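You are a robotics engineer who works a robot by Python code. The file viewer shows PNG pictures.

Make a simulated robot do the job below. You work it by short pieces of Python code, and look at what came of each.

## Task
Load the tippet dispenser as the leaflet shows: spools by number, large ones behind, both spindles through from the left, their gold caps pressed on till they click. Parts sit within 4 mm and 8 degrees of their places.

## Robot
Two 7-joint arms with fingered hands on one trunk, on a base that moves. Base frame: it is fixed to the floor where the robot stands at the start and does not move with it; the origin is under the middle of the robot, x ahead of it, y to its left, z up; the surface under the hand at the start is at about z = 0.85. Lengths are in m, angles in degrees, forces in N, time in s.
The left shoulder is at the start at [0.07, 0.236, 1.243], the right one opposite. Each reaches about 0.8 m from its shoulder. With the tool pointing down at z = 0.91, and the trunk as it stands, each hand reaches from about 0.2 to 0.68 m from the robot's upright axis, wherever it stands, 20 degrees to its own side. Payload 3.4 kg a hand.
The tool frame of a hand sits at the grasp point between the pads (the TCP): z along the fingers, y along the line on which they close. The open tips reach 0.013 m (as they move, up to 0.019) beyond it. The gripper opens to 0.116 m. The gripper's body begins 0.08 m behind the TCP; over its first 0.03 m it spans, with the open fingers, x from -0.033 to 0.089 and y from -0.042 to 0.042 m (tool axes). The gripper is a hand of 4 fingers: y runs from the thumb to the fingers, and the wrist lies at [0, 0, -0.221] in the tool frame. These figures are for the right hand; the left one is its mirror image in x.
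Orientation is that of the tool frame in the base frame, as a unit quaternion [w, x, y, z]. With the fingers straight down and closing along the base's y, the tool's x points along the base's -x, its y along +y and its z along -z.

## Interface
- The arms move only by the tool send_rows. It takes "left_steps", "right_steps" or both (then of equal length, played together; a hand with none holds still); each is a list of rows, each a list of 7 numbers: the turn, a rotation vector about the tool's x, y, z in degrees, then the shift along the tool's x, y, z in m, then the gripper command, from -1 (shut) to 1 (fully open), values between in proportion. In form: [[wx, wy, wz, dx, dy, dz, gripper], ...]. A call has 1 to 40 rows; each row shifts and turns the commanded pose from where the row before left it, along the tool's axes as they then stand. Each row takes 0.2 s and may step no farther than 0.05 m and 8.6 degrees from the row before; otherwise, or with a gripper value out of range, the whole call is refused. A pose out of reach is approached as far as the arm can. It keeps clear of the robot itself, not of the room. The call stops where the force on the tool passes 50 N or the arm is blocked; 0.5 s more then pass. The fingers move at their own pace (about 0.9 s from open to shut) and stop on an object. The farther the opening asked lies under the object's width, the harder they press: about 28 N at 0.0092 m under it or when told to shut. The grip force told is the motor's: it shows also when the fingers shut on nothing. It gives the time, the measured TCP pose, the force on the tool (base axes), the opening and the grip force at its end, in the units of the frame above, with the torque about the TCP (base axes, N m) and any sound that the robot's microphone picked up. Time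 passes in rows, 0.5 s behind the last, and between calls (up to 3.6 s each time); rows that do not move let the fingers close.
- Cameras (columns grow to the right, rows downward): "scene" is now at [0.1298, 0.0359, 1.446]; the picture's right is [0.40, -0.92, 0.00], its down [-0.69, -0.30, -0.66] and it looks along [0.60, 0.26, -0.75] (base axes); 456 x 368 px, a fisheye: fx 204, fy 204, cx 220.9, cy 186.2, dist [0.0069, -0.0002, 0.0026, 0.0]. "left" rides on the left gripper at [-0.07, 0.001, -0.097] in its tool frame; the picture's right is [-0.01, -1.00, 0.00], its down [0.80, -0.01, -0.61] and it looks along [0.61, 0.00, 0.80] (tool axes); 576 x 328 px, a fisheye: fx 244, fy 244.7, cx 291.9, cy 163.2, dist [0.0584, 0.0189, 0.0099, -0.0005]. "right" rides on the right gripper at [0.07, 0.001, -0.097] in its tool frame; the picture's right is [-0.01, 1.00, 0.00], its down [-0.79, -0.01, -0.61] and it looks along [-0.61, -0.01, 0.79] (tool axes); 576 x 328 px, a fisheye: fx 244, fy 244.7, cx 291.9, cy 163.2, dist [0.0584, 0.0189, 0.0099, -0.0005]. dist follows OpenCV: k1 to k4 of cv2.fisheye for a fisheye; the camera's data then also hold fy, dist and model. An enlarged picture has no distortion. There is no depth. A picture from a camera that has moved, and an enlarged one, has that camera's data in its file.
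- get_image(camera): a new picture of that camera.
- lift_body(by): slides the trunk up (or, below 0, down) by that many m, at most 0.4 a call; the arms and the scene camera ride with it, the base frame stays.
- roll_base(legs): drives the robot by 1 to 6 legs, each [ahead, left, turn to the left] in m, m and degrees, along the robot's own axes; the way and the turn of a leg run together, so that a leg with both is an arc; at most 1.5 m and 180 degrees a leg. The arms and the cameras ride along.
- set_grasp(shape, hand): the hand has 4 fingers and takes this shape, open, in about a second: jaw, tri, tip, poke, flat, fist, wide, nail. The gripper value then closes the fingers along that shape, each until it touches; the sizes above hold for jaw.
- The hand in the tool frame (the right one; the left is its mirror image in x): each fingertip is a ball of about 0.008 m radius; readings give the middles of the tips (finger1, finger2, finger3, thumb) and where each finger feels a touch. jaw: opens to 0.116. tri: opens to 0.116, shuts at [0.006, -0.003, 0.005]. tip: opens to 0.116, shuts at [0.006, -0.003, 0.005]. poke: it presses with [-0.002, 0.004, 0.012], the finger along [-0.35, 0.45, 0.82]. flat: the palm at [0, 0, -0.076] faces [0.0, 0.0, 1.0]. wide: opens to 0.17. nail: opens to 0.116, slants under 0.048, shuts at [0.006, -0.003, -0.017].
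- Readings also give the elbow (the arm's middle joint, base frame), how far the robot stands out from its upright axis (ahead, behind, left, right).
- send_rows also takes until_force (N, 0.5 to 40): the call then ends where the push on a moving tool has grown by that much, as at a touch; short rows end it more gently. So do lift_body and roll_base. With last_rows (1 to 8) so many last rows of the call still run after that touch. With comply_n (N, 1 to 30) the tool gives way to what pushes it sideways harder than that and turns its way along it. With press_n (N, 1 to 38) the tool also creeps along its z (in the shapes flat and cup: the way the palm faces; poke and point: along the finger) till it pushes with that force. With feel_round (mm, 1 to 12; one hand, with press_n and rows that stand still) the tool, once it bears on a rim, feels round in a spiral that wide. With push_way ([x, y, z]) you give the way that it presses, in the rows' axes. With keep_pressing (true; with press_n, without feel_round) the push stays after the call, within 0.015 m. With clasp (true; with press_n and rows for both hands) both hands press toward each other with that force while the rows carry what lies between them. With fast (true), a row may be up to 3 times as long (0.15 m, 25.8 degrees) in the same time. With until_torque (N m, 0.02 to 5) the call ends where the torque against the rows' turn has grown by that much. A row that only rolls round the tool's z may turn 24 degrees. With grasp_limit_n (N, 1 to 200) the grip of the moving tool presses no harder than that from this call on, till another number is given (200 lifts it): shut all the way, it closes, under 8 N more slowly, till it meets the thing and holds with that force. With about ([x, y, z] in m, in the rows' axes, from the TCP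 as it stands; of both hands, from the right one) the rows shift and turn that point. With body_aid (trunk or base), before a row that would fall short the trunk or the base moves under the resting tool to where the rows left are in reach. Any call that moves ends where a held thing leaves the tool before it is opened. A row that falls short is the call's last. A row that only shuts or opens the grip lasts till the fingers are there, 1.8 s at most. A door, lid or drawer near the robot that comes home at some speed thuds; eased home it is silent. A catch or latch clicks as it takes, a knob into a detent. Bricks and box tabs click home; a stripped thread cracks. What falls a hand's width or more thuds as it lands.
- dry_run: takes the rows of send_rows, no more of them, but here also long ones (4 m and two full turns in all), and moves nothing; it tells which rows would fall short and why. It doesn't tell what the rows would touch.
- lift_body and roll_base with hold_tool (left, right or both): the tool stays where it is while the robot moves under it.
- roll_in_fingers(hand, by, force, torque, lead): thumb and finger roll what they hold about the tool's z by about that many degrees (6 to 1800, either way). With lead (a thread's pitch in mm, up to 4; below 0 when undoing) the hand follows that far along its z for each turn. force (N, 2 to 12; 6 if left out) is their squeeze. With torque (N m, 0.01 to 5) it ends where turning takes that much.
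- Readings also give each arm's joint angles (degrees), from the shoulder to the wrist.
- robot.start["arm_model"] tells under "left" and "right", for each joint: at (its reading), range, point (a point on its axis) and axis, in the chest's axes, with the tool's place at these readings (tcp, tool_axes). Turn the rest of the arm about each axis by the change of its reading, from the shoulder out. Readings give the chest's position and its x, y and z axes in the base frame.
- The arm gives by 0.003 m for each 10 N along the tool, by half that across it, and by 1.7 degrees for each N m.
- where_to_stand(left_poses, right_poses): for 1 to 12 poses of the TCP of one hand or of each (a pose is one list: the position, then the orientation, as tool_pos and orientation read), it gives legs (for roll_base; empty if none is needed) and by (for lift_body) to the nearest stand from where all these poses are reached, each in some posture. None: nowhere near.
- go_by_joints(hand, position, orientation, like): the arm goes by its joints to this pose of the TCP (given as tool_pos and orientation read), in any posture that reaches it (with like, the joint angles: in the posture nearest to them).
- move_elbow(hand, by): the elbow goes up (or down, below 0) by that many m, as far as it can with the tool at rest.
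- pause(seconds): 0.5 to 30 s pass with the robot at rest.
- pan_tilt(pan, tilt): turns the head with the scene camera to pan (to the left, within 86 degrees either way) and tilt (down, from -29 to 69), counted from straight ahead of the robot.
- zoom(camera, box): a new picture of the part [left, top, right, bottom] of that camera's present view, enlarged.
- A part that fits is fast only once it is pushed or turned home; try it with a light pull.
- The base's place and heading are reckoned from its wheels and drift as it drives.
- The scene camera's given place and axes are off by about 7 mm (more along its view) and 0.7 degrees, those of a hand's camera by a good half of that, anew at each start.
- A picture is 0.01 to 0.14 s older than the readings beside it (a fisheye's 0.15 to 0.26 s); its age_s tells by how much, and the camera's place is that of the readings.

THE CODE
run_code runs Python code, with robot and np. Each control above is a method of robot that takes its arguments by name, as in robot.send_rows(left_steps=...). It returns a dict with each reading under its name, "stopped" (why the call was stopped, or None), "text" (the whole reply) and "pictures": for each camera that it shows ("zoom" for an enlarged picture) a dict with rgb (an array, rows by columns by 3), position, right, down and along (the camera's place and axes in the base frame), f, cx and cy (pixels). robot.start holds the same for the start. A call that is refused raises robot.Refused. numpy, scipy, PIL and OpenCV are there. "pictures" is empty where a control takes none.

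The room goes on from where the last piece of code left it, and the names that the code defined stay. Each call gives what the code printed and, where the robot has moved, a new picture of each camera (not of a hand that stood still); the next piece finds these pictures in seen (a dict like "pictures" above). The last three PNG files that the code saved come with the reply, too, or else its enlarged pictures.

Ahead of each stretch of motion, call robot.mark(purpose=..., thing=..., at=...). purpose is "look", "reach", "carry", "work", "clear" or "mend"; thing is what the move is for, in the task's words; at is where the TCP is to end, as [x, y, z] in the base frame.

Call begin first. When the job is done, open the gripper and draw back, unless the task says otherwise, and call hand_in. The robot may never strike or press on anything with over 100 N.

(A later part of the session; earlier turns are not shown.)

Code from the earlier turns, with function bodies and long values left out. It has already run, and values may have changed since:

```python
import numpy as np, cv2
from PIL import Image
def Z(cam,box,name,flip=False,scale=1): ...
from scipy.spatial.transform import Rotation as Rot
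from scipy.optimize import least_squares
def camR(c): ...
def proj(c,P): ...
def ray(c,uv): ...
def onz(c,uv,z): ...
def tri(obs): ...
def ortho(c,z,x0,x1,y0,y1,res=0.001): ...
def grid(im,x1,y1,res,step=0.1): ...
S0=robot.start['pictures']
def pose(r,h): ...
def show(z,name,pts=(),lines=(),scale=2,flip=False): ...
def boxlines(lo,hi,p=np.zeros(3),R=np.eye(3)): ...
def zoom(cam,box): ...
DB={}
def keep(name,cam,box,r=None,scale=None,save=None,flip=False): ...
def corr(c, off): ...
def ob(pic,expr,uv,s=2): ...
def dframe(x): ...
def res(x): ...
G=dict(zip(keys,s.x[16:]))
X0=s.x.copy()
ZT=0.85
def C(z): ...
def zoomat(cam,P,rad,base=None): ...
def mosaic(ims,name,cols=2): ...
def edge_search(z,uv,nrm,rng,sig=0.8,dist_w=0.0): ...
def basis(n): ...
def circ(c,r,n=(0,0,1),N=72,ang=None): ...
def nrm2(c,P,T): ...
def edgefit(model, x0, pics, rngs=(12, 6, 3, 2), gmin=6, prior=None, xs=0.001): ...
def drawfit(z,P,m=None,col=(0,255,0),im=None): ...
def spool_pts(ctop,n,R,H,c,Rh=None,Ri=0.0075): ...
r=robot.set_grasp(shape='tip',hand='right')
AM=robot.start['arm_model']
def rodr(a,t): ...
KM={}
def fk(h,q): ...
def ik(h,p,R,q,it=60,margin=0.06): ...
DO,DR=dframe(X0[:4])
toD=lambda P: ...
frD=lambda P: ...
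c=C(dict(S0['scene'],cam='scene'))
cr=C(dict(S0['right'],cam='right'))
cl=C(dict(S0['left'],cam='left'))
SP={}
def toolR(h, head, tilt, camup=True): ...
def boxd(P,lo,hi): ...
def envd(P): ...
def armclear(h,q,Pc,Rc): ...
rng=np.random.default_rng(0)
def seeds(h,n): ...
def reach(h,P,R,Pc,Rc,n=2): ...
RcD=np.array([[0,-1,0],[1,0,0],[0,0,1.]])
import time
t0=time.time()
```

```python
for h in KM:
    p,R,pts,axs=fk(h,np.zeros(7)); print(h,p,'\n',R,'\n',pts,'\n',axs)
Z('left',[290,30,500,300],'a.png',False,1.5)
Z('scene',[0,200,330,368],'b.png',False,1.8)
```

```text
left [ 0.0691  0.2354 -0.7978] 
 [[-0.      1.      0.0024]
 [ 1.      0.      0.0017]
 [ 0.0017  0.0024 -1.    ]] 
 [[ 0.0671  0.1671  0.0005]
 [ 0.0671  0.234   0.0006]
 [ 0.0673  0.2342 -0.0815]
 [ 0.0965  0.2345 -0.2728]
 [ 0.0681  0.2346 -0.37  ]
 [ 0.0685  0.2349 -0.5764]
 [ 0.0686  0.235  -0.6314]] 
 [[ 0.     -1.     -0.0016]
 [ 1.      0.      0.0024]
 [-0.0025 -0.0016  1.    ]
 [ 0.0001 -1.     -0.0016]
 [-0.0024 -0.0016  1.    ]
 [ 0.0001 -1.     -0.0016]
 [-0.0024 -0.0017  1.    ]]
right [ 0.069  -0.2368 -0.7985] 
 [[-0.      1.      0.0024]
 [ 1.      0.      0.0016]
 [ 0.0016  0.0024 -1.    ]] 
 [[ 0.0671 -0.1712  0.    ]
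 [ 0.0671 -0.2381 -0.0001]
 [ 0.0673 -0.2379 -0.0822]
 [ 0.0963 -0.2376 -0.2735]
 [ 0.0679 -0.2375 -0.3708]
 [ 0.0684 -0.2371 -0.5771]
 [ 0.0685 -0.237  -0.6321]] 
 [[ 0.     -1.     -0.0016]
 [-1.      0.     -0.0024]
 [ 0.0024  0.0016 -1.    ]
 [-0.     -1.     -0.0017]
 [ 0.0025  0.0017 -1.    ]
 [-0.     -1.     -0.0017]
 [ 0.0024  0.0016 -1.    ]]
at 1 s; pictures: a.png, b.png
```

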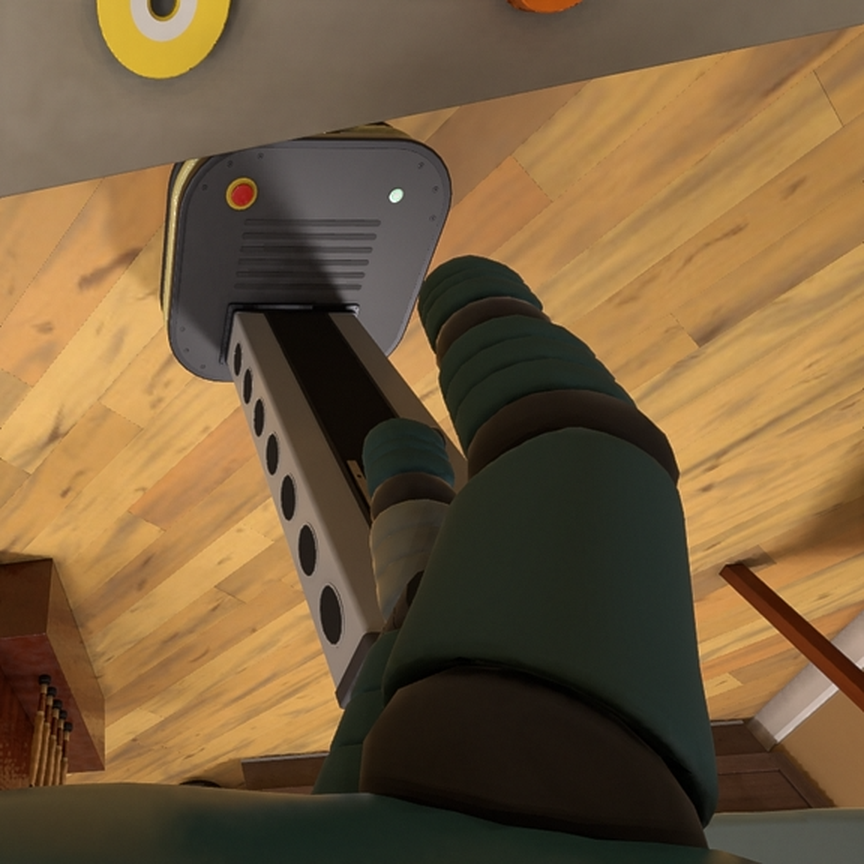

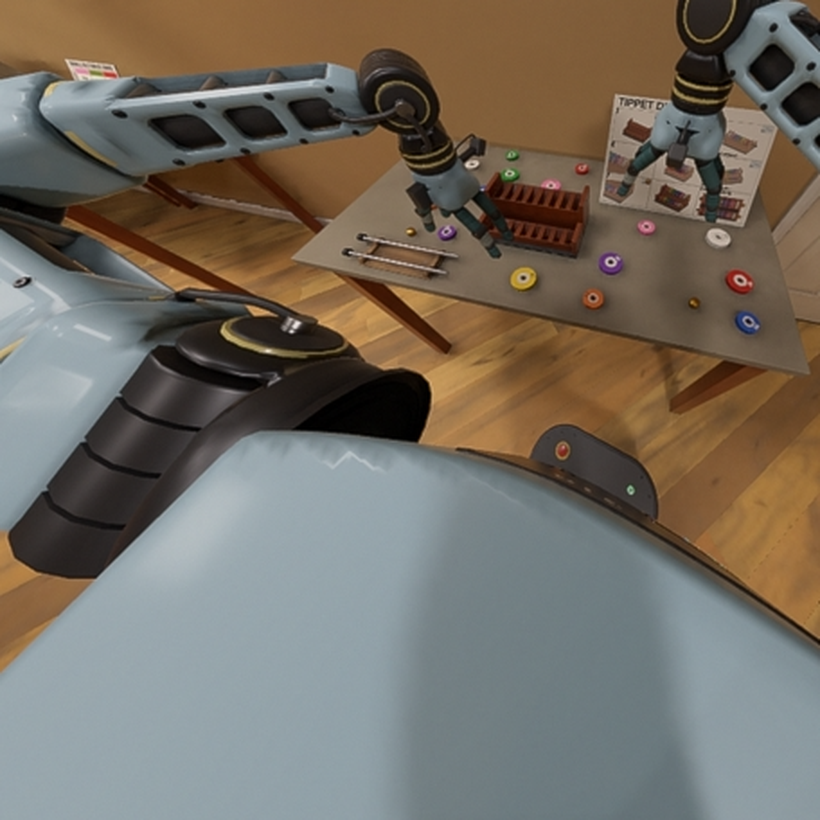

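```python
E0=np.array([0.029,0,-0.2735]); F0=np.array([-0.0285,0,-0.3036]); R00=np.array([[0,1,0],[1,0,0],[0,0,-1.]]); WL=0.2215
SH={'left':np.array([0.0671,0.234,0.0]),'right':np.array([0.0671,-0.238,0.0])}
PSI=np.radians(np.arange(0,360,4))
def Ry(t): return np.array([[np.cos(t),0,np.sin(t)],[0,1,0],[-np.sin(t),0,np.cos(t)]])
_q4=np.radians(np.arange(11.5,150,0.25)); _d4=np.array([np.linalg.norm(E0+Ry(-t)@F0) for t in _q4])
def aik(h,p,R):
    # chest frame; returns joints (n,7), elbow (n,3), wrist
    sg=1 if h=='left' else -1; W=p-R[:,2]*WL; w=W-SH[h]; d=np.linalg.norm(w)
    if d>_d4[0] or d<_d4[-1]: return None
    q4=np.interp(-d,-_d4,_q4); R4=Ry(-q4); w0=E0+R4@F0
    ax=np.cross(w0,w); n=np.linalg.norm(ax); Ra=Rot.from_rotvec(ax/max(n,1e-9)*np.arctan2(n,w0@w)).as_matrix()
    Rs=Rot.from_rotvec(PSI[:,None]*w/d).as_matrix()@Ra
    out=[];El=[]
    # Rs = Ry(a) Rx(b) Rz(c)
    b=np.arcsin(np.clip(-Rs[:,1,2],-1,1)); a=np.arctan2(Rs[:,0,2],Rs[:,2,2]); c=np.arctan2(Rs[:,1,0],Rs[:,1,1])
    Rw=np.swapaxes(Rs@R4,1,2)@R@R00.T
    e=np.arccos(np.clip(Rw[:,2,2],-1,1)); f=np.arctan2(Rw[:,1,2],Rw[:,0,2]); g=np.arctan2(Rw[:,2,1],-Rw[:,2,0])
    for (a_,b_,c_) in [(a,b,c),(a+np.pi,np.pi-b,c+np.pi)]:
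        for (f_,e_,g_) in [(f,e,g),(f+np.pi,-e,g+np.pi)]:
            out.append(np.stack([-a_,sg*b_,sg*c_,np.full_like(a,q4),sg*f_,-e_,sg*g_],1)); El.append(SH[h]+Rs@E0)
    Q=(np.vstack(out)+np.pi)%(2*np.pi)-np.pi
    return Q,np.vstack(El),W
def armscore(h,Q,El,W,p,Pc,Rc):
    L=KM[h]['lim']; mg=np.degrees(np.minimum(Q-L[:,0],L[:,1]-Q)); mg[:,3]=np.minimum(np.degrees(Q[:,3])-15,144-np.degrees(Q[:,3])); mg=mg.min(1)
    t=np.linspace(0,1,6)[None,:,None]; fa=El[:,None]*(1-t)+W*t; faD=Pc+fa@Rc.T
    hd=Pc+np.linspace(W,p+(W-p)*0.5,3)@Rc.T
    d=np.minimum((envd(faD)-0.055).min(1),(faD[...,2]-0.055).min(1)); d=np.minimum(d,(envd(hd)-0.045).min())
    dt=(boxd(fa,(-0.15,-0.13,-0.3),(0.15,0.13,0.3))-0.055).min(1)
    return np.minimum(d,dt),mg
def reach(h,P,R,Pc,Rc=RcD):
    p=Rc.T@(P-Pc); s=aik(h,p,Rc.T@R)
    if s is None: return None
    Q,El,W=s; c,mg=armscore(h,Q,El,W,p,Pc,Rc); sc=np.minimum(np.minimum(c/0.03,mg/20),1); i=sc.argmax()
    return (sc[i],Q[i],c[i],mg[i]) if mg[i]>0 else None
for h in KM:
    q=np.radians(r[h+'_joint angles']); p,R,_,_=fk(h,q); Q,El,W=aik(h,p,R); i=np.abs(Q-q).sum(1).argmin(); print(np.degrees(Q[i]),np.degrees(q))
def table(Pc,tilt,camup):
    for k in SP:
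        if k.startswith('cap'): continue
        for h in ['left','right']:
            if (h=='left' and SP[k][0]>0.1) or (h=='right' and SP[k][0]<-0.1): continue
            out=''
            for head in range(-100,101,10):
                b=reach(h,SP[k]-[0,0,0.006],toolR(h,head,tilt,camup),np.array(Pc))
                out+=' %4s'%('-' if b is None or b[0]<0 else '%.1f'%b[0])
            print(k,h[0],out)
for Pc,tilt in [((0.03,-0.31,0.34),55),((0.03,-0.31,0.34),45)]:
    print(Pc,tilt); print('    ',''.join(' %4d'%x for x in range(-100,101,10))); table(Pc,tilt,True)
```

```text
[ 23.9142 105.8056 -14.1015 132.6105 -72.3992  87.8174 -52.9305] [ 22.6 106.8 -13.5 132.6 -71.9  86.7 -53.2]
[  91.6432   -2.8185  -63.8469   67.4959   80.8212 -114.4493  -21.341 ] [  90.6   -3.4  -62.5   67.4   79.2 -115.4  -21.5]
(0.03, -0.31, 0.34) 55
      -100  -90  -80  -70  -60  -50  -40  -30  -20  -10    0   10   20   30   40   50   60   70   80   90  100
L0 r   0.7  0.8  0.9  0.8  0.6  0.5  0.6  0.7  0.8  1.0  1.0  1.0  1.0  1.0  1.0  1.0  1.0  1.0  1.0  0.8  0.3
L1 l   1.0  1.0  1.0  1.0  1.0  1.0  0.9  0.6  0.4  0.4  0.3  0.4  0.4  0.4  0.5  0.7  0.7  0.3    -    -    -
L2 l   0.5  0.3  0.1    -    -    -    -    -    -    -    -    -    -    -    -    -    -    -    -    -    -
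L2 r     -    -    -    -    -    -    -    -    -    -    -    -    -    -    -    -    -    -  0.1  0.3  0.5
L3 l     -  0.6  1.0  1.0  1.0  1.0  1.0  1.0  0.7  0.1    -    -    -    -    -    -    -    -    -    -    -
L4 l   1.0  1.0  1.0  1.0  1.0  1.0  1.0  1.0  1.0  0.9  0.8  0.3    -    -    -    -    -    -    -    -    -
L5 r     -    -    -    -  0.0    -    -    -    -    -    -    -    -    -  0.1  0.3  0.5  0.8  1.0  1.0  1.0
L6 l   1.0  1.0  0.8    -    -    -    -    -    -    -    -    -    -    -    -    -    -    -    -    -    -
L6 r     -    -    -    -    -    -    -    -    -    -    -    -    -    -    -    -    -    -    -    -    -
L7 r     -  0.4  1.0  1.0  1.0  1.0  1.0  1.0  1.0  1.0  1.0  1.0  1.0  1.0  1.0  1.0  1.0  1.0    -    -    -
S0 l     -    -    -    -  0.3  0.2    -    -    -    -    -    -    -    -    -    -    -    -    -    -    -
S0 r     -    -    -    -    -    -    -    -    -    -    -    -    -    -    -    -    -    -    -    -    -
S1 r   0.8    -    -    -    -    -    -    -    -    -    -    -    -    -    -    -    -  0.1  0.2  0.4  0.6
S2 l     -    -  1.0  1.0  1.0  1.0  1.0  1.0  1.0  1.0  1.0  1.0  1.0  0.9  1.0  1.0  0.4    -    -    -  0.8
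S3 l     -    -    -    -    -  1.0  1.0  1.0  1.0  1.0  0.6    -    -    -  0.1  0.3    -    -    -    -    -
S4 r   0.7  0.4  0.3  0.2  0.1  0.2  0.3  0.5  0.7  1.0  1.0  1.0  1.0  1.0  1.0  1.0  1.0  1.0  1.0  1.0  0.9
S5 l   1.0  0.5  0.1    -    -    -    -    -    -    -    -    -    -    -    -    -    -    -    -    -    -
S6 r     -    -    -    -    -  0.3  0.9  0.9  0.7  0.6  0.6  0.7  0.9  1.0  1.0  1.0  1.0  1.0  1.0  0.6    -
S7 l     -    -    -    -  1.0  1.0  1.0  1.0  1.0  1.0  1.0  1.0  1.0  0.9  0.3    -    -  0.3  0.6    -    -
(0.03, -0.31, 0.34) 45
      -100  -90  -80  -70  -60  -50  -40  -30  -20  -10    0   10   20   30   40   50   60   70   80   90  100
L0 r   0.9  1.0  0.9  0.7  0.6  0.5  0.5  0.6  0.8  1.0  1.0  1.0  1.0  1.0  1.0  1.0  1.0  1.0  1.0  1.0  1.0
L1 l   1.0  1.0  1.0  1.0  1.0  1.0  1.0  1.0  1.0  0.7  0.6  0.4  0.4  0.4  0.5  0.6  0.8  0.9  0.4  0.2  0.3
L2 l   0.3  0.1    -    -    -    -    -    -    -    -    -    -    -    -    -    -    -    -    -  0.2  0.2
L2 r   0.2  0.1    -    -    -    -    -    -    -    -    -    -    -    -    -    -    -    -    -  0.1  0.3
L3 l     -  1.0  1.0  1.0  1.0  1.0  1.0  1.0  0.8  0.1    -    -    -    -    -    -    -  0.5  0.7    -    -
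L4 l   1.0  1.0  1.0  1.0  1.0  1.0  1.0  1.0  1.0  0.9  0.8  0.4    -    -    -    -    -    -    -    -    -
L5 r     -    -    -    -  0.1  0.2    -    -    -    -    -    -    -    -    -  0.0  0.3  0.5  0.7  1.0  1.0
L6 l   1.0  1.0  0.8  0.1    -    -    -    -    -    -    -    -    -    -    -    -    -    -    -    -    -
L6 r     -    -    -    -    -    -    -    -    -    -    -    -    -    -    -    -    -    -    -    -    -
L7 r     -  0.4  1.0  1.0  1.0  1.0  1.0  1.0  1.0  1.0  1.0  1.0  1.0  1.0  1.0  1.0  1.0  1.0  1.0  0.4    -
S0 l     -    -    -    -  0.6  1.0  0.8  0.6  0.5  0.3  0.2  0.2    -    -    -    -    -    -    -    -    -
S0 r     -    -    -    -    -    -    -  0.1  0.4  0.3  0.2    -    -    -    -    -    -    -    -    -    -
S1 r   0.9    -    -    -    -    -    -    -    -    -    -    -    -    -    -    -    -    -    -  0.1  0.2
S2 l     -  1.0  1.0  1.0  1.0  1.0  1.0  1.0  1.0  1.0  1.0  1.0  1.0  1.0  0.9  1.0  1.0  0.9  0.7  0.9  1.0
S3 l     -    -    -    -    -  1.0  1.0  1.0  1.0  1.0  1.0  0.9  0.8  0.8  0.9  1.0    -    -    -    -    -
S4 r   0.5  0.3  0.2  0.1  0.0  0.1  0.2  0.3  0.5  0.8  1.0  1.0  1.0  1.0  1.0  1.0  1.0  1.0  1.0  1.0  1.0
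S5 l   1.0  0.8  0.4  0.1    -    -    -    -    -    -    -    -    -    -    -    -    -    -    -    -    -
S6 r     -    -    -    -    -  0.5  1.0  0.8  0.7  0.6  0.6  0.7  0.8  1.0  1.0  1.0  1.0  1.0  1.0  0.6    -
S7 l     -    -    -  0.2  1.0  1.0  1.0  1.0  1.0  1.0  1.0  1.0  1.0  1.0  1.0  0.8  0.9  1.0  1.0  0.9    -
at 1 s; pictures: none, as the robot has not moved
```

```python
def sc(b): return '   -' if b is None or b[0]<0 else '%4.1f'%b[0]
def best_heads(Pc,tilt,camup=True):
    o=''
    for k in SP:
        if k.startswith('cap'): continue
        bb=(-9,None,None)
        for h in ['left','right']:
            if (h=='left' and SP[k][0]>0.1) or (h=='right' and SP[k][0]<-0.1): continue
            for head in range(-100,101,10):
                b=reach(h,SP[k]-[0,0,0.006],toolR(h,head,tilt,camup),np.array(Pc))
                if b is not None and b[0]>bb[0]: bb=(b[0],h[0],head)
        if bb[0]<1: o+=' %s:%.1f %s %s;'%(k,*bb)
    return o
for Pc in [(0.04,-0.35,0.34),(0.04,-0.35,0.30),(0.07,-0.34,0.32),(0.0,-0.34,0.32),(0.04,-0.38,0.393)]:
    print(Pc,best_heads(Pc,55))
    Pc=np.array(Pc)
    for h,head in [('right',90),('left',-90),('right',-90),('left',90)]:
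        print(' place',h,head,[''.join(sc(reach(h,np.array([u,v,z]),toolR(h,head,35,False),Pc)) for u in (-0.107,-0.05,0,0.05,0.107)) for v,z in [(0.12,0.1),(0.12,0.16),(0.036,0.05),(0.036,0.12)]])
    for head,tilt,cu in [(-90,0,True),(-90,0,False),(-90,30,True)]:
        print(' spindle',head,tilt,cu,[''.join(sc(reach('left',np.array([u,v,z]),toolR('left',head,tilt,cu),Pc)) for u in (-0.45,-0.35,-0.25,-0.16)) for v,z in [(0.12,0.1),(0.036,0.05),(-0.08,0.035),(-0.13,0.035)]])
```

```text
(0.04, -0.35, 0.34)  L2:0.9 r 100; L6:0.8 l -80; S0:-0.9 l -10; S1:0.8 r 100;
 place right 90 [' 0.5 0.5 0.5 0.5 0.8', ' 1.0 1.0 1.0 1.0 1.0', ' 0.0 0.0 0.0 0.0 0.4', ' 1.0 1.0 1.0 1.0 1.0']
 place left -90 [' 0.8 0.5 0.5 0.5 0.5', ' 1.0 1.0 1.0 1.0 1.0', ' 0.4 0.0 0.0 0.0 0.0', ' 1.0 1.0 1.0 1.0 1.0']
 place right -90 ['   -   -   - 0.4 0.5', '   -   -   - 0.4 0.8', '   -   - 0.0 0.0 0.0', '   -   - 0.2 0.6 1.0']
 place left 90 [' 0.5 0.5 0.5 0.2   -', ' 1.0 1.0 0.6 0.2   -', ' 0.0 0.0 0.0 0.0   -', ' 1.0 1.0 0.9 0.5   -']
 spindle -90 0 True [' 1.0 1.0 1.0 1.0', ' 1.0 1.0 1.0 0.5', ' 1.0 0.4   -   -', ' 0.8   -   -   -']
 spindle -90 0 False [' 1.0 1.0 1.0 1.0', ' 1.0 1.0 1.0 0.5', ' 1.0 0.4   -   -', ' 0.8   -   -   -']
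 spindle -90 30 True [' 1.0 1.0 1.0 1.0', ' 1.0 1.0 1.0 1.0', ' 1.0 1.0 0.6 0.1', ' 1.0 1.0 0.2   -']
(0.04, -0.35, 0.3)  L2:0.6 r 100; L6:1.0 l -90; S0:-1.7 r 30; S1:0.8 r -100;
 place right 90 [' 0.5 0.5 0.5 0.5 0.8', ' 1.0 1.0 1.0 1.0 1.0', ' 0.0 0.0 0.0 0.0 0.4', ' 1.0 1.0 1.0 1.0 1.0']
 place left -90 [' 0.8 0.5 0.5 0.5 0.5', ' 1.0 1.0 1.0 1.0 1.0', ' 0.4 0.0 0.0 0.0 0.0', ' 1.0 1.0 1.0 1.0 1.0']
 place right -90 ['   -   -   - 0.4 0.5', '   -   -   - 0.3 0.7', '   -   - 0.0 0.0 0.0', '   -   - 0.2 0.6 1.0']
 place left 90 [' 0.5 0.5 0.5 0.2   -', ' 0.9 0.9 0.6 0.2   -', ' 0.0 0.0 0.0 0.0   -', ' 1.0 1.0 0.8 0.5   -']
 spindle -90 0 True [' 1.0 1.0 1.0 1.0', ' 1.0 1.0 1.0 0.5', ' 1.0 0.3   -   -', ' 0.7   -   -   -']
 spindle -90 0 False [' 1.0 1.0 1.0 1.0', ' 1.0 1.0 1.0 0.5', ' 1.0 0.3   -   -', ' 0.7   -   -   -']
 spindle -90 30 True [' 1.0 1.0 1.0 1.0', ' 1.0 1.0 1.0 1.0', ' 1.0 1.0 0.4   -', ' 1.0 0.9 0.0   -']
(0.07, -0.34, 0.32)  L2:0.7 r 100; L6:1.0 l -90; S0:-0.0 l -50; S1:0.8 r -100;
 place right 90 [' 0.5 0.5 0.5 0.5 0.8', ' 1.0 1.0 1.0 1.0 1.0', ' 0.0 0.0 0.0 0.0 0.4', ' 1.0 1.0 1.0 1.0 0.9']
 place left -90 [' 0.8 0.5 0.5 0.5 0.5', ' 1.0 1.0 1.0 1.0 1.0', ' 0.4 0.0 0.0 0.0 0.0', ' 0.9 0.8 0.9 1.0 1.0']
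 place right -90 ['   -   -   - 0.1 0.5', '   -   -   - 0.1 0.6', '   -   -   - 0.0 0.0', '   -   -   - 0.4 0.8']
 place left 90 [' 0.5 0.5 0.5 0.5   -', ' 1.0 0.9 0.9 0.5   -', ' 0.0 0.0 0.0 0.0 0.3', ' 1.0 1.0 1.0 0.7 0.3']
 spindle -90 0 True [' 1.0 1.0 1.0 1.0', ' 1.0 1.0 1.0 0.5', ' 1.0 0.4   -   -', ' 1.0 0.1   -   -']
 spindle -90 0 False [' 1.0 1.0 1.0 1.0', ' 1.0 1.0 1.0 0.5', ' 1.0 0.4   -   -', ' 1.0 0.1   -   -']
 spindle -90 30 True [' 1.0 1.0 1.0 1.0', ' 1.0 1.0 1.0 1.0', ' 1.0 1.0 0.6 0.0', ' 1.0 1.0 0.3   -']
(0.0, -0.34, 0.32)  L2:0.7 l -100; S0:-1.7 r 30; S1:0.8 r 100;
 place right 90 [' 0.5 0.5 0.5 0.5 0.8', ' 1.0 1.0 1.0 1.0 1.0', ' 0.0 0.0 0.0 0.0 0.4', ' 1.0 1.0 1.0 0.9 0.8']
 place left -90 [' 0.8 0.5 0.5 0.5 0.5', ' 1.0 1.0 1.0 1.0 1.0', ' 0.4 0.0 0.0 0.0 0.0', ' 0.8 0.9 1.0 1.0 1.0']
 place right -90 ['   -   - 0.3 0.5 0.5', '   -   - 0.3 0.7 1.0', '   - 0.0 0.0 0.0 0.0', '   - 0.1 0.5 0.9 1.0']
 place left 90 [' 0.5 0.5 0.4   -   -', ' 1.0 0.7 0.3   -   -', ' 0.0 0.0 0.0 0.0   -', ' 1.0 0.9 0.6 0.1   -']
 spindle -90 0 True [' 1.0 1.0 1.0 1.0', ' 1.0 1.0 0.9 0.5', ' 0.7   -   -   -', ' 0.4   -   -   -']
 spindle -90 0 False [' 1.0 1.0 1.0 1.0', ' 1.0 1.0 0.9 0.5', ' 0.7   -   -   -', ' 0.4   -   -   -']
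 spindle -90 30 True [' 1.0 1.0 1.0 1.0', ' 1.0 1.0 1.0 1.0', ' 1.0 0.9 0.2   -', ' 1.0 0.5   -   -']
(0.04, -0.38, 0.393)  L6:-0.0 l -70; S0:-9.0 None None; S3:0.6 l -10;
 place right 90 [' 0.5 0.5 0.5 0.5 0.8', ' 1.0 1.0 1.0 1.0 1.0', ' 0.0 0.0 0.0 0.0 0.4', ' 1.0 1.0 1.0 1.0 1.0']
 place left -90 [' 0.8 0.5 0.5 0.5 0.5', ' 1.0 1.0 1.0 1.0 1.0', ' 0.4 0.0 0.0 0.0 0.0', ' 1.0 1.0 1.0 1.0 1.0']
 place right -90 ['   -   -   - 0.1 0.5', '   -   -   - 0.2 0.7', '   -   -   - 0.0 0.0', '   -   - 0.1 0.6 1.0']
 place left 90 [' 0.5 0.5 0.5   -   -', ' 1.0 0.9 0.5   -   -', ' 0.0 0.0 0.0 0.0   -', ' 1.0 1.0 0.8 0.4   -']
 spindle -90 0 True [' 1.0 1.0 1.0 1.0', ' 1.0 1.0 1.0 0.5', ' 1.0 0.9 0.5 0.4', ' 1.0 0.5 0.0   -']
 spindle -90 0 False [' 1.0 1.0 1.0 1.0', ' 1.0 1.0 1.0 0.5', ' 1.0 0.9 0.5 0.4', ' 1.0 0.5 0.0   -']
 spindle -90 30 True [' 0.5 1.0 1.0 1.0', ' 1.0 1.0 1.0 1.0', ' 1.0 1.0 1.0 0.7', ' 1.0 1.0 0.7 0.3']
at 1 s; pictures: none, as the robot has not moved
```

```python
tgt=frD([0.04,-0.35,0]); cur=np.array(r['robot x, y, heading']); d=tgt[:2]-cur[:2]; th=X0[3]
c_,s_=np.cos(th/2),np.sin(th/2); leg=[float(c_*d[0]+s_*d[1]),float(-s_*d[0]+c_*d[1]),float(np.degrees(th))]
print(tgt,leg)
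robot.mark(purpose='reach',thing='tippet dispenser and its spools',at=[float(x) for x in frD([-0.015,0.12,0.26])])
r=robot.roll_base(legs=[leg]); print(r['stopped'],r['robot x, y, heading'])
r=robot.lift_body(by=-0.05); print(r['stopped'])
r=robot.pan_tilt(pan=0,tilt=58); print(r['text'])
```

```text
[0.1375 0.2507 0.85  ] [0.16340200439536373, 0.23395703108180668, 11.370178642025461]
None [0.1383, 0.2485, 11.1]
None
clock: 5.6
left_tool_pos: [0.3933, 0.6489, 1.0401]
left_orientation: [0.0, -0.099, 0.995, -0.002]
left_force: [0.5, -0.1, -0.2]
left_torque: [-0.03, -0.03, -0.01]
left_opening: 0.1158
left_grip_force: 0.1
left_shape: jaw
left_fingertips: [[-0.0193, 0.0654, 0.0047], [0.0192, 0.0662, 0.005], [0.019, -0.0656, 0.0045], [-0.0191, -0.0658, 0.0049]]
left_joint angles: [22.6, 106.5, -13.9, 132.7, -72.5, 86.5, -53.0]
left_elbow: [0.1048, 0.752, 1.273]
right_tool_pos: [0.5913, 0.3976, 1.1125]
right_orientation: [-0.001, -0.099, 0.995, 0.0]
right_force: [-0.1, -0.3, 0.4]
right_torque: [0.02, -0.01, -0.04]
right_opening: 0.1159
right_grip_force: 0.1
right_shape: tip
right_fingertips: [[0.02, 0.0663, 0.0053], [-0.0192, 0.0662, 0.0048], [-0.0197, -0.0655, 0.0048], [0.0193, -0.0657, 0.0058]]
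right_joint angles: [90.1, -3.5, -62.6, 67.5, 78.8, -115.3, -21.5]
right_elbow: [0.5118, 0.128, 1.2094]
trunk travel left (down, up): [-0.7, 0.24]
robot x, y, heading: [0.1383, 0.2486, 11.1]
stands out: [0.518, 0.263, 0.576, 0.294]
chest position: [0.1407, 0.2517, 1.196]
chest axes: [[0.9801, 0.1985, -0.0023], [-0.1985, 0.9801, -0.0016], [0.0019, 0.0021, 1.0]]
head pan, tilt: [0.1, 58.1]
at 6 s; pictures: scene, right, left
```

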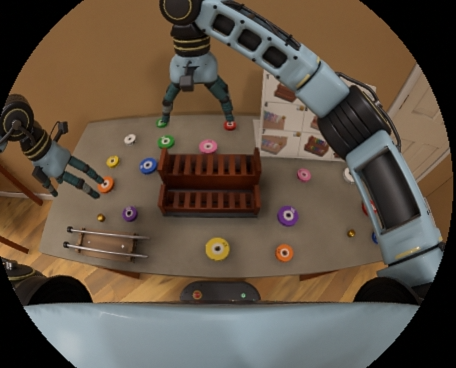

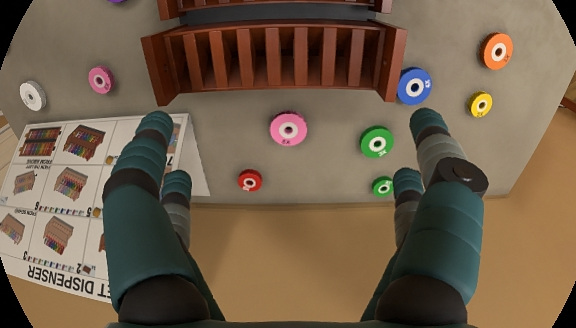

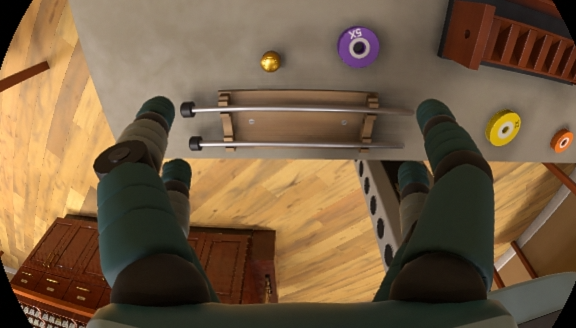

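```python
G={k:float(v) for k,v in G.items()}
G.update(RL=0.0297,RS=0.0228,HS=0.014,RhL=0.0151,RhS=0.0116,Ri=0.0075,Rhole=0.0042)
def disp_edges(g):
    L,tw=g['L'],g['tw']; E=[]
    for s in (-1,1):
        for v0,v1,hh in ((g['f0'],g['f1'],g['hf']),(g['r0'],g['r1'],g['hr'])):
            for u in (s*L,s*(L-tw)):
                E.append(((u,v0,hh),(u,v1,hh),6))
                E.append(((u,v0,hh),(u,v0,hh-0.045),3)); E.append(((u,v1,hh),(u,v1,hh-0.045),3))
            E.append(((s*L,v0,hh),(s*(L-tw),v0,hh),2)); E.append(((s*L,v1,hh),(s*(L-tw),v1,hh),2))
        E.append(((s*L,0,0),(s*L,g['Wb'],0),6))
    E.append(((-L,0,0),(L,0,0),12))
    E.append(((-L+tw,g['tr1'],g['ztr']),(L-tw,g['tr1'],g['ztr']),10))
    for i in range(-3,4):
        for s in (-1,1):
            u=i*g['p']+s*g['d']/2
            E.append(((u,g['df0'],g['zdf']),(u,g['df1'],g['zdf']),3)); E.append(((u,g['dr0'],g['zdr']),(u,g['dr1'],g['zdr']),3))
    A=np.array([e[0] for e in E]); B=np.array([e[1] for e in E]); N=np.array([e[2] for e in E])
    idx=np.repeat(np.arange(len(E)),N); t=np.concatenate([(np.arange(n)+0.7)/(n+0.4) for n in N])
    P=A[idx]+(B-A)[idx]*t[:,None]; T=(B-A)[idx]; T=T/np.linalg.norm(T,axis=1,keepdims=True)
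    Ps=[P];Ts=[T]
    for u in (-L,-L+tw,L-tw,L):
        for v,z in ((g['vf'],g['zf']),(g['vr'],g['zr'])):
            a,b=circ((u,v,z),g['Rhole'],(1,0,0),8); Ps.append(a); Ts.append(b)
    return np.vstack(Ps),np.vstack(Ts)
PLACED={}
def slotu(i): return (i-3.5)*G['p']
def disp_boxes(g):
    L,tw=g['L'],g['tw']; B=[((-L,0,0),(L,g['Wb'],g['hb'])),((-L+tw,g['tf0'],0),(L-tw,g['tf1'],g['ztf'])),((-L+tw,g['tr0'],0),(L-tw,g['tr1'],g['ztr']))]
    for a,b in ((-L,-L+tw),(L-tw,L)):
        B+=[((a,g['f0'],0),(b,g['f1'],g['hf'])),((a,g['r0'],0),(b,g['r1'],g['hr']))]
    for k in PLACED:
        if k[0] in 'LS' and k[1].isdigit():
            u=slotu(int(k[1])); v,z,R=(g['vr'],g['zr'],0.031) if k[0]=='L' else (g['vf'],g['zf'],0.024)
            B.append(((u-0.0095,v-R,z-R),(u+0.0095,v+R,z+R)))
    return np.array(B,float)
def visible(P,cp,B,eps=0.0008):
    d=cp-P; vis=np.ones(len(P),bool)
    with np.errstate(divide='ignore',invalid='ignore'):
        for lo,hi in B:
            t0=(lo+eps-P)/d; t1=(hi-eps-P)/d
            tn=np.nanmax(np.minimum(t0,t1),1); tf=np.nanmin(np.maximum(t0,t1),1)
            vis&=~((tf>np.maximum(tn,0))&(tn<1))
    return vis
def disp_model(x,c,g=None):
    g=g or G; o,Rd=dframe(x); P,T=disp_edges(g)
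    m=visible(P,(c['position']-o)@Rd,disp_boxes(g))
    return o+P@Rd.T,T@Rd.T,m
DP=np.r_[DO,X0[3]]
def pic(cam):
    b=dict(robot.get_image(camera=cam)['pictures'][cam]); b['cam']=cam; return b
def spdim(k,g=None):
    g=g or G; return (g['RL'],g['RhL']) if k[0]=='L' else (g['RS'],g['RhS'])
def inview(b,P,mg=8):
    c=C(b); uv=proj(c,np.array(P,float)); H,W=b['rgb'].shape[:2]
    return mg<uv[0]<W-mg and mg<uv[1]<H-mg and (np.array(P)-c['position'])@c['along']>0.3*np.linalg.norm(np.array(P)-c['position'])
B1={k:dict(seen[k],cam=k) for k in seen}
zs=zoomat('scene',frD([0,0.08,0.06]),0.16,B1['scene']); zr=zoomat('right',frD([0,0.12,0.09]),0.13,B1['right']); zl=zoomat('left',frD([-0.05,0.04,0.05]),0.1,B1['left'])
for z,n in zip((zs,zr,zl),'abc'):
    P,T,m=disp_model(DP,C(z)); im=drawfit(z,P,m); Image.fromarray(im).resize((im.shape[1]*2,im.shape[0]*2),Image.BICUBIC).save(n+'.png')
```

```text
at 6 s; pictures: a.png, b.png, c.png
```

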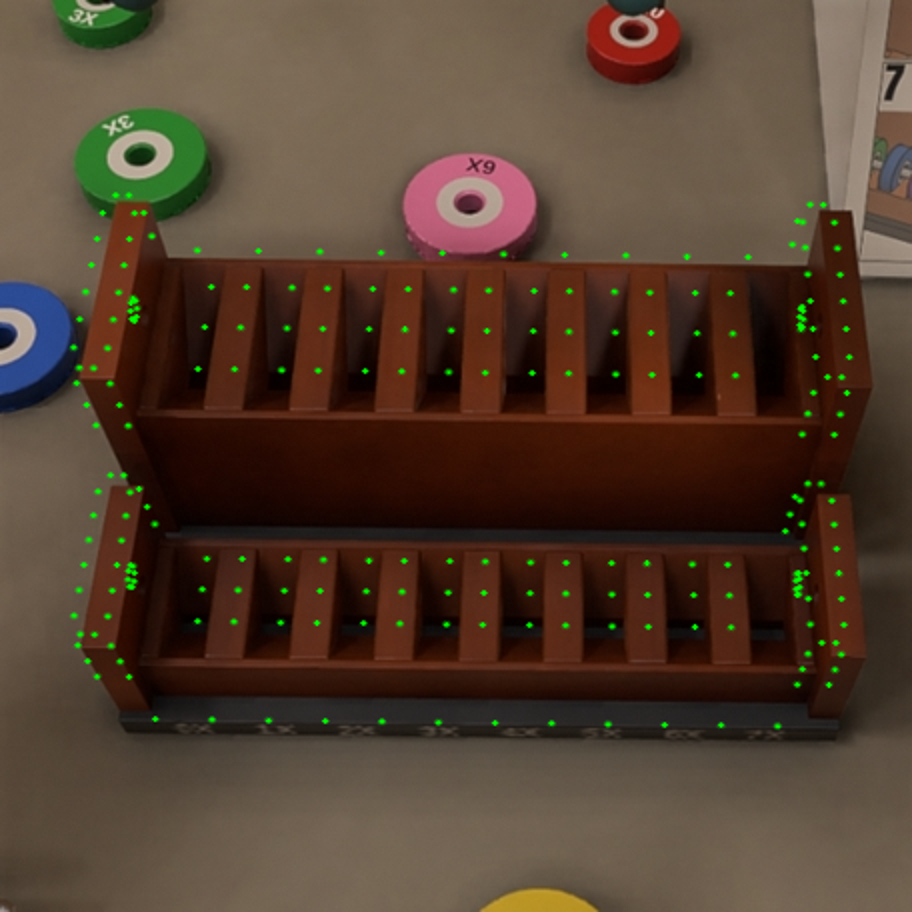

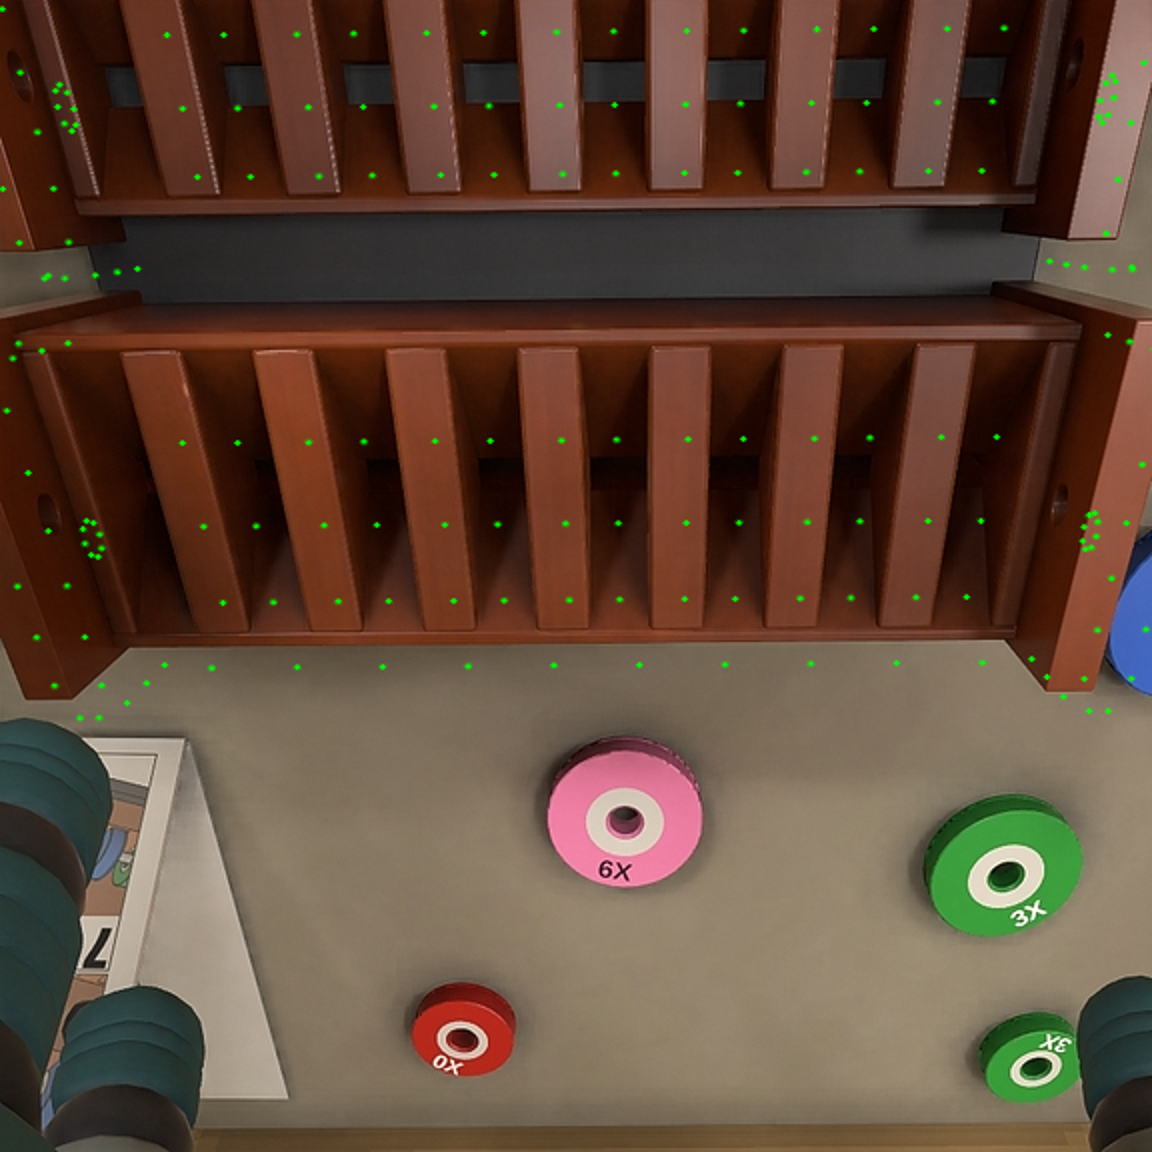

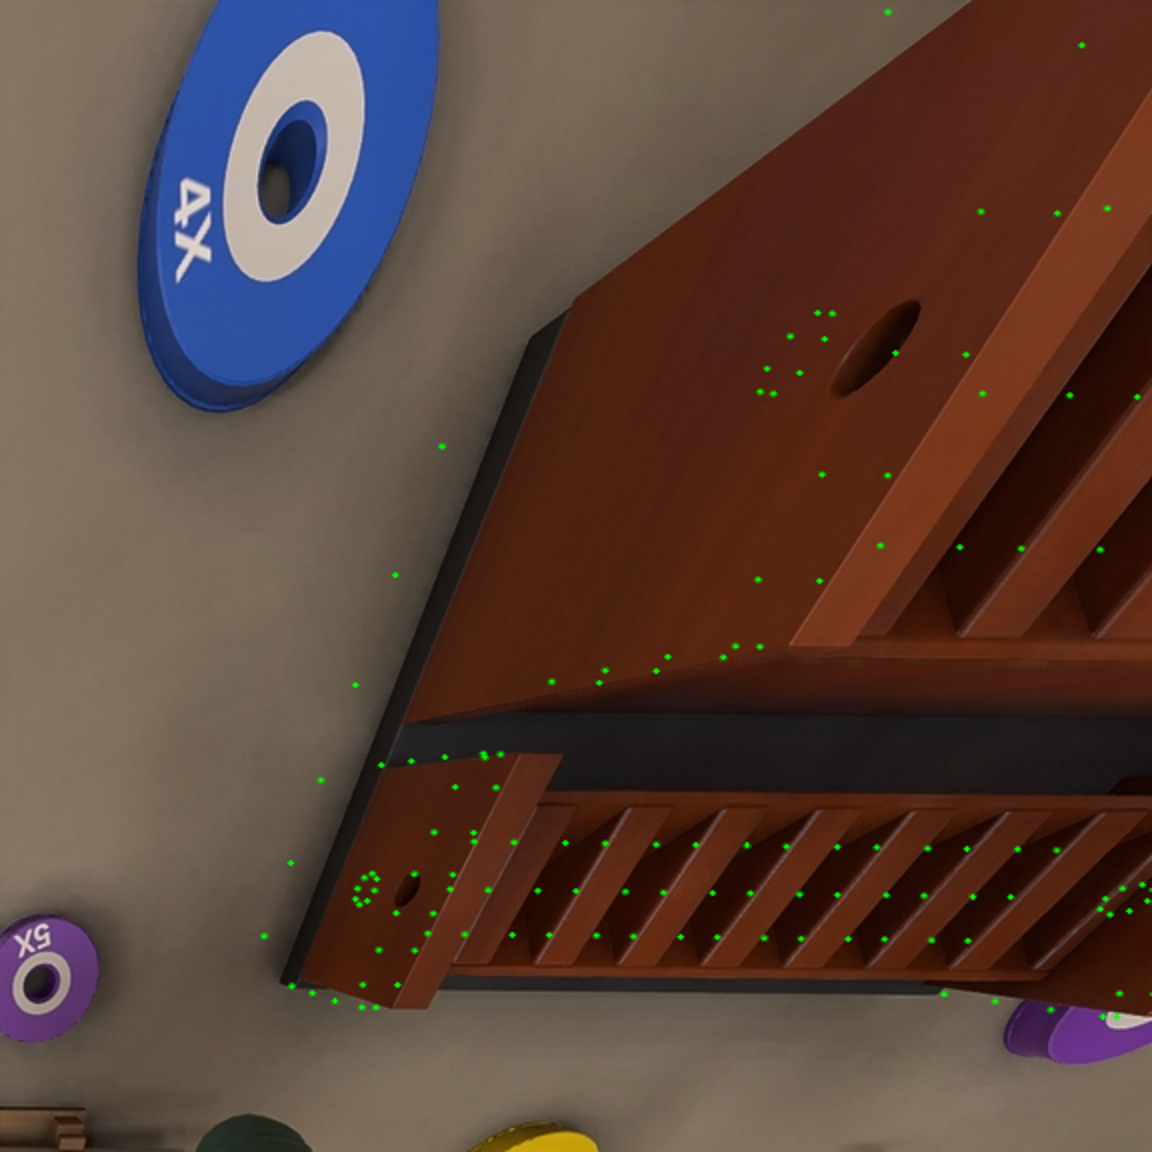

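```python
def pts_fit(lst,x0):
    def f(x):
        o,Rd=dframe([x[0],x[1],ZT,x[2]]); return np.concatenate([proj(C(z),o+Rd@np.array(eval(e,{},G)))-((np.array(uv)+0.5)/2-0.5) for z,e,uv in lst])
    s=least_squares(f,x0,x_scale=0.01); return s.x,s.fun
x,f=pts_fit([(zr,'(-L,r1,hr)',(1093,689)),(zr,'(L,r1,hr)',(25,698)),(zr,'(-L,f1,hf)',(1115,238)),(zs,'(-L,r0,hr)',(82,376)),(zs,'(L,r0,hr)',(871,386)),(zs,'(L,f0,hf)',(864,655)),(zs,'(-L,f0,hf)',(83,646))],[DO[0],DO[1],X0[3]])
print(x,f)
DP0=DP.copy(); DP=np.array([x[0],x[1],ZT,x[2]])
def setD(x):
    global DO,DR,ZT
    DO,DR=dframe(x); ZT=x[2]
setD(DP)
EO=[]   # edge observations
def strip(z): return {k:v for k,v in z.items() if k not in('rgb','_f')}
def obs_disp(z,shot,st=1,dp=None,rngs=(8,5,3,2),add=True):
    dp=DP if dp is None else dp
    o,Rd=dframe(dp); cen=np.array([0,0.08,0.06])
    P0,T0=disp_edges(G); m0=visible(P0,(C(z)['position']-o)@Rd,disp_boxes(G))
    m0&=((o+P0@Rd.T-C(z)['position'])@C(z)['along'])>0.02
    def mod(x,c):
        R=Rot.from_rotvec(x[3:]*10).as_matrix(); return o+((P0-cen)@R.T+cen+x[:3])@Rd.T,T0@R.T@Rd.T,m0
    x,e,n,obs=edgefit(mod,np.zeros(6),[z],rngs,gmin=4,prior=lambda x:np.r_[x[:3]/0.004,x[3:]/0.001])
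    c,q,nn,ok=obs[0]; r=((proj(c,mod(x,c)[0])-q)*nn).sum(1); ok=ok&(np.abs(r)<1.8)
    if add: EO.append(dict(c=strip(z),obj='D',idx=np.where(ok)[0],q=q[ok],n=nn[ok],shot=shot,st=st))
    return x,e,int(ok.sum()),drawfit(z,mod(x,c)[0],ok)
_U=[circ((0,0,0),1,(0,0,1),N)[0] for N in (72,48,24,72)]; _U=np.vstack(_U); _K=np.repeat([0,1,2,3],[72,48,24,72])
def spool_local(k,g):
    R,Rh=spdim(k,g); P=_U*np.array([R,Rh,g['Ri'],R])[_K][:,None]; P[:,2]=np.where(_K==3,0,g['HS']); return P
def obs_spool(k,b,shot,st=1,dp=None,add=True,z=None,rng0=0.012):
    dp=DP if dp is None else dp; o,Rd=dframe(dp); P=o+Rd@np.r_[SP[k][:2],G['HS']]; R,Rh=spdim(k)
    if z is None:
        if not inview(b,P): return None
        z=zoomat(b['cam'],P,R*1.7,b)
    c=C(z)
    # coarse search on hub ring + rim by gradient score
    g=cv2.GaussianBlur(z['rgb'].astype(np.float32),(0,0),1.5); gx=cv2.Sobel(g,cv2.CV_32F,1,0); gy=cv2.Sobel(g,cv2.CV_32F,0,1)
    Pm,Tm,m=spool_pts(P,(0,0,1),R,G['HS'],c,Rh,G['Ri']); uv,n=nrm2(c,Pm[m],Tm[m]); H,W=g.shape[:2]
    px=c['f']*rng0/np.linalg.norm(P-c['position']); sh=np.arange(-px,px+1,max(1.0,px/20)); SX,SY=np.meshgrid(sh,sh)
    X=np.clip(np.round(uv[:,0]+SX[...,None]).astype(int),0,W-1); Y=np.clip(np.round(uv[:,1]+SY[...,None]).astype(int),0,H-1)
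    S=np.sqrt(np.linalg.norm(gx[Y,X]*n[:,0,None]+gy[Y,X]*n[:,1,None],axis=-1)).sum(-1); i=np.unravel_index(S.argmax(),S.shape)
    P1=onz(c,proj(c,P)+[SX[i],SY[i]],P[2])
    mod=lambda x,c: spool_pts(x,(0,0,1),R,G['HS'],c,Rh,G['Ri'])[:2]+(m,)
    x,e,nn,obs=edgefit(mod,P1,[z],(6,4,2,2),gmin=4,prior=lambda x:[(x[2]-P[2])/0.004])
    c,q,n,ok=obs[0]; r=((proj(c,mod(x,c)[0])-q)*n).sum(1); ok=ok&(np.abs(r)<1.2)
    good=ok.sum()>70 and e<0.5
    if add and good:
        ii=np.where(ok)[0][::2]; EO.append(dict(c=strip(z),obj=k,idx=ii,q=q[ii],n=n[ii],shot=shot,st=st))
    Pon=onz(c,proj(c,x),P[2])
    return dict(P=(Pon-o)@Rd,dz=x[2]-P[2],e=e,n=int(ok.sum()),good=good,im=drawfit(z,mod(x,c)[0],ok))
SP['L4']=toD(onz(C(B1['right']),(414,87),ZT+0.014)); SP['L1']=toD(onz(C(B1['right']),(496,51),ZT+0.014))
ims=[]
for z,sh in ((zs,'s1'),(zr,'r1')):
    o=obs_disp(z,sh); print(sh,o[:3]); ims.append(o[3])
for nm,sh in (('s0_disp','s0'),('r0_dispR','r0'),('r0_dispL','r0')):
    o=obs_disp(DB[nm],sh,0,DP0); print(nm,o[:3]); ims.append(o[3])
zl=zoomat('left',frD([-0.06,0.02,0.05]),0.06,B1['left']); o=obs_disp(zl,'l1',rngs=(14,8,5,3,2)); print(o[:3]); ims.append(o[3])
mosaic(ims,'a.png',3)
ims=[]
for k in list(SP):
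    if k.startswith('cap'): continue
    for cam in ('scene','right','left'):
        o=obs_spool(k,B1[cam],cam[0]+'1')
        if o: print(k,cam,o['P'],'%.4f %.2f'%(o['dz'],o['e']),o['n'],o['good']); ims.append(cv2.resize(o['im'],(200,200),interpolation=cv2.INTER_AREA))
mosaic(ims,'b.png',7)
for k,nm in (('L5','purL'),('S4','bluS'),('S6','pinS')):
    for s_ in ('r0','s0'):
        o=obs_spool(k,None,s_,0,DP0,z=DB[s_+'_'+nm]); print(k,s_,o['P'],o['dz'],o['e'],o['n'])
```

```text
[0.469  0.3507 0.1971] [ 1.8964  1.0943  1.7988 -0.3519  3.2306  2.4907  3.0371  1.9069  1.6631  2.1881  1.9542  1.063   2.9576  0.6665]
s1 (array([-0.0017, -0.002 ,  0.0042, -0.0003, -0.0003, -0.0001]), 0.31288779712588993, 224)
r1 (array([ 0.0012, -0.0004, -0.0003,  0.0001, -0.    ,  0.0004]), 0.4277944097856209, 156)
s0_disp (array([ 0.0003, -0.0019,  0.0023,  0.0001, -0.0005, -0.0005]), 0.3954376581796415, 208)
r0_dispR (array([ 0.0005, -0.0004,  0.0011, -0.0005, -0.0002, -0.0001]), 0.41643956510912755, 106)
r0_dispL (array([ 0.0006, -0.001 ,  0.0012,  0.0001, -0.0003, -0.0005]), 0.36751930073434796, 132)
(array([-0.0077, -0.0006,  0.0021,  0.0008,  0.0005,  0.0011]), 0.5283224144024695, 26)
L0 scene [0.5446 0.0196 0.014 ] 0.0087 0.34 65 False
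L1 scene [-0.3578  0.0986  0.014 ] 0.0061 0.27 116 True
L1 right [-0.3524  0.0985  0.014 ] 0.0012 0.20 131 True
L2 scene [ 0.0222 -0.0928  0.014 ] 0.0100 0.29 132 True
L2 left [ 0.0296 -0.0853  0.014 ] 0.0029 0.22 128 True
L3 scene [-0.1707  0.2811  0.014 ] 0.0063 0.25 128 True
L3 right [-0.1673  0.28    0.014 ] 0.0019 0.40 134 True
L4 scene [-0.215   0.1745  0.014 ] 0.0070 0.20 136 True
L4 right [-0.2109  0.1742  0.014 ] 0.0014 0.24 113 True
L5 scene [0.2244 0.0015 0.014 ] 0.0096 0.23 135 True
L6 scene [-0.0157  0.2548  0.014 ] 0.0052 0.18 120 True
L6 right [-0.0135  0.254   0.014 ] 0.0001 0.22 119 True
L7 scene [0.504  0.1525 0.014 ] 0.0036 0.45 67 False
L7 right [0.4995 0.153  0.014 ] -0.0009 0.18 130 True
S0 scene [0.0613 0.3688 0.014 ] 0.0051 0.22 117 True
S0 right [0.0623 0.3672 0.014 ] 0.0003 0.29 134 True
S1 scene [ 0.2008 -0.1074  0.014 ] 0.0091 0.25 136 True
S1 left [ 0.2066 -0.1031  0.014 ] -0.0033 0.86 35 False
S2 scene [-0.3608  0.1956  0.014 ] 0.0002 0.28 129 True
S2 right [-0.3559  0.1949  0.014 ] -0.0005 0.24 127 True
S3 scene [-0.2075  0.3884  0.014 ] 0.0030 0.27 102 True
S3 right [-0.2043  0.3868  0.014 ] 0.0004 0.41 124 True
S4 scene [ 0.5356 -0.0856  0.014 ] 0.0006 0.73 32 False
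S5 scene [-0.2409 -0.0009  0.014 ] 0.0077 0.26 133 True
S5 left [-0.2337  0.0057  0.014 ] 0.0020 0.50 115 True
S6 scene [0.3043 0.1457 0.014 ] 0.0024 0.25 128 True
S6 right [0.3028 0.1462 0.014 ] -0.0012 0.23 125 True
S7 scene [-0.3203  0.3014  0.014 ] -0.0014 0.23 124 True
S7 right [-0.3126  0.2862  0.014 ] -0.0043 0.78 20 False
L5 r0 [0.2254 0.002  0.014 ] 0.002718348016138017 0.5214728478475394 127
L5 s0 [0.2253 0.0005 0.014 ] 0.007915911027034817 0.22501555906393494 135
S4 r0 [ 0.5448 -0.0851  0.014 ] 0.0008643244369411773 0.3197924890160929 131
S4 s0 [ 0.5475 -0.0875  0.014 ] 0.007094186747572562 0.1899925352392116 135
S6 r0 [0.3043 0.1446 0.014 ] -0.0010311942930923967 0.2543172583886093 126
S6 s0 [0.3051 0.1441 0.014 ] -0.00013010880469022101 0.2373700965470065 136
at 6 s; pictures: a.png, b.png
```

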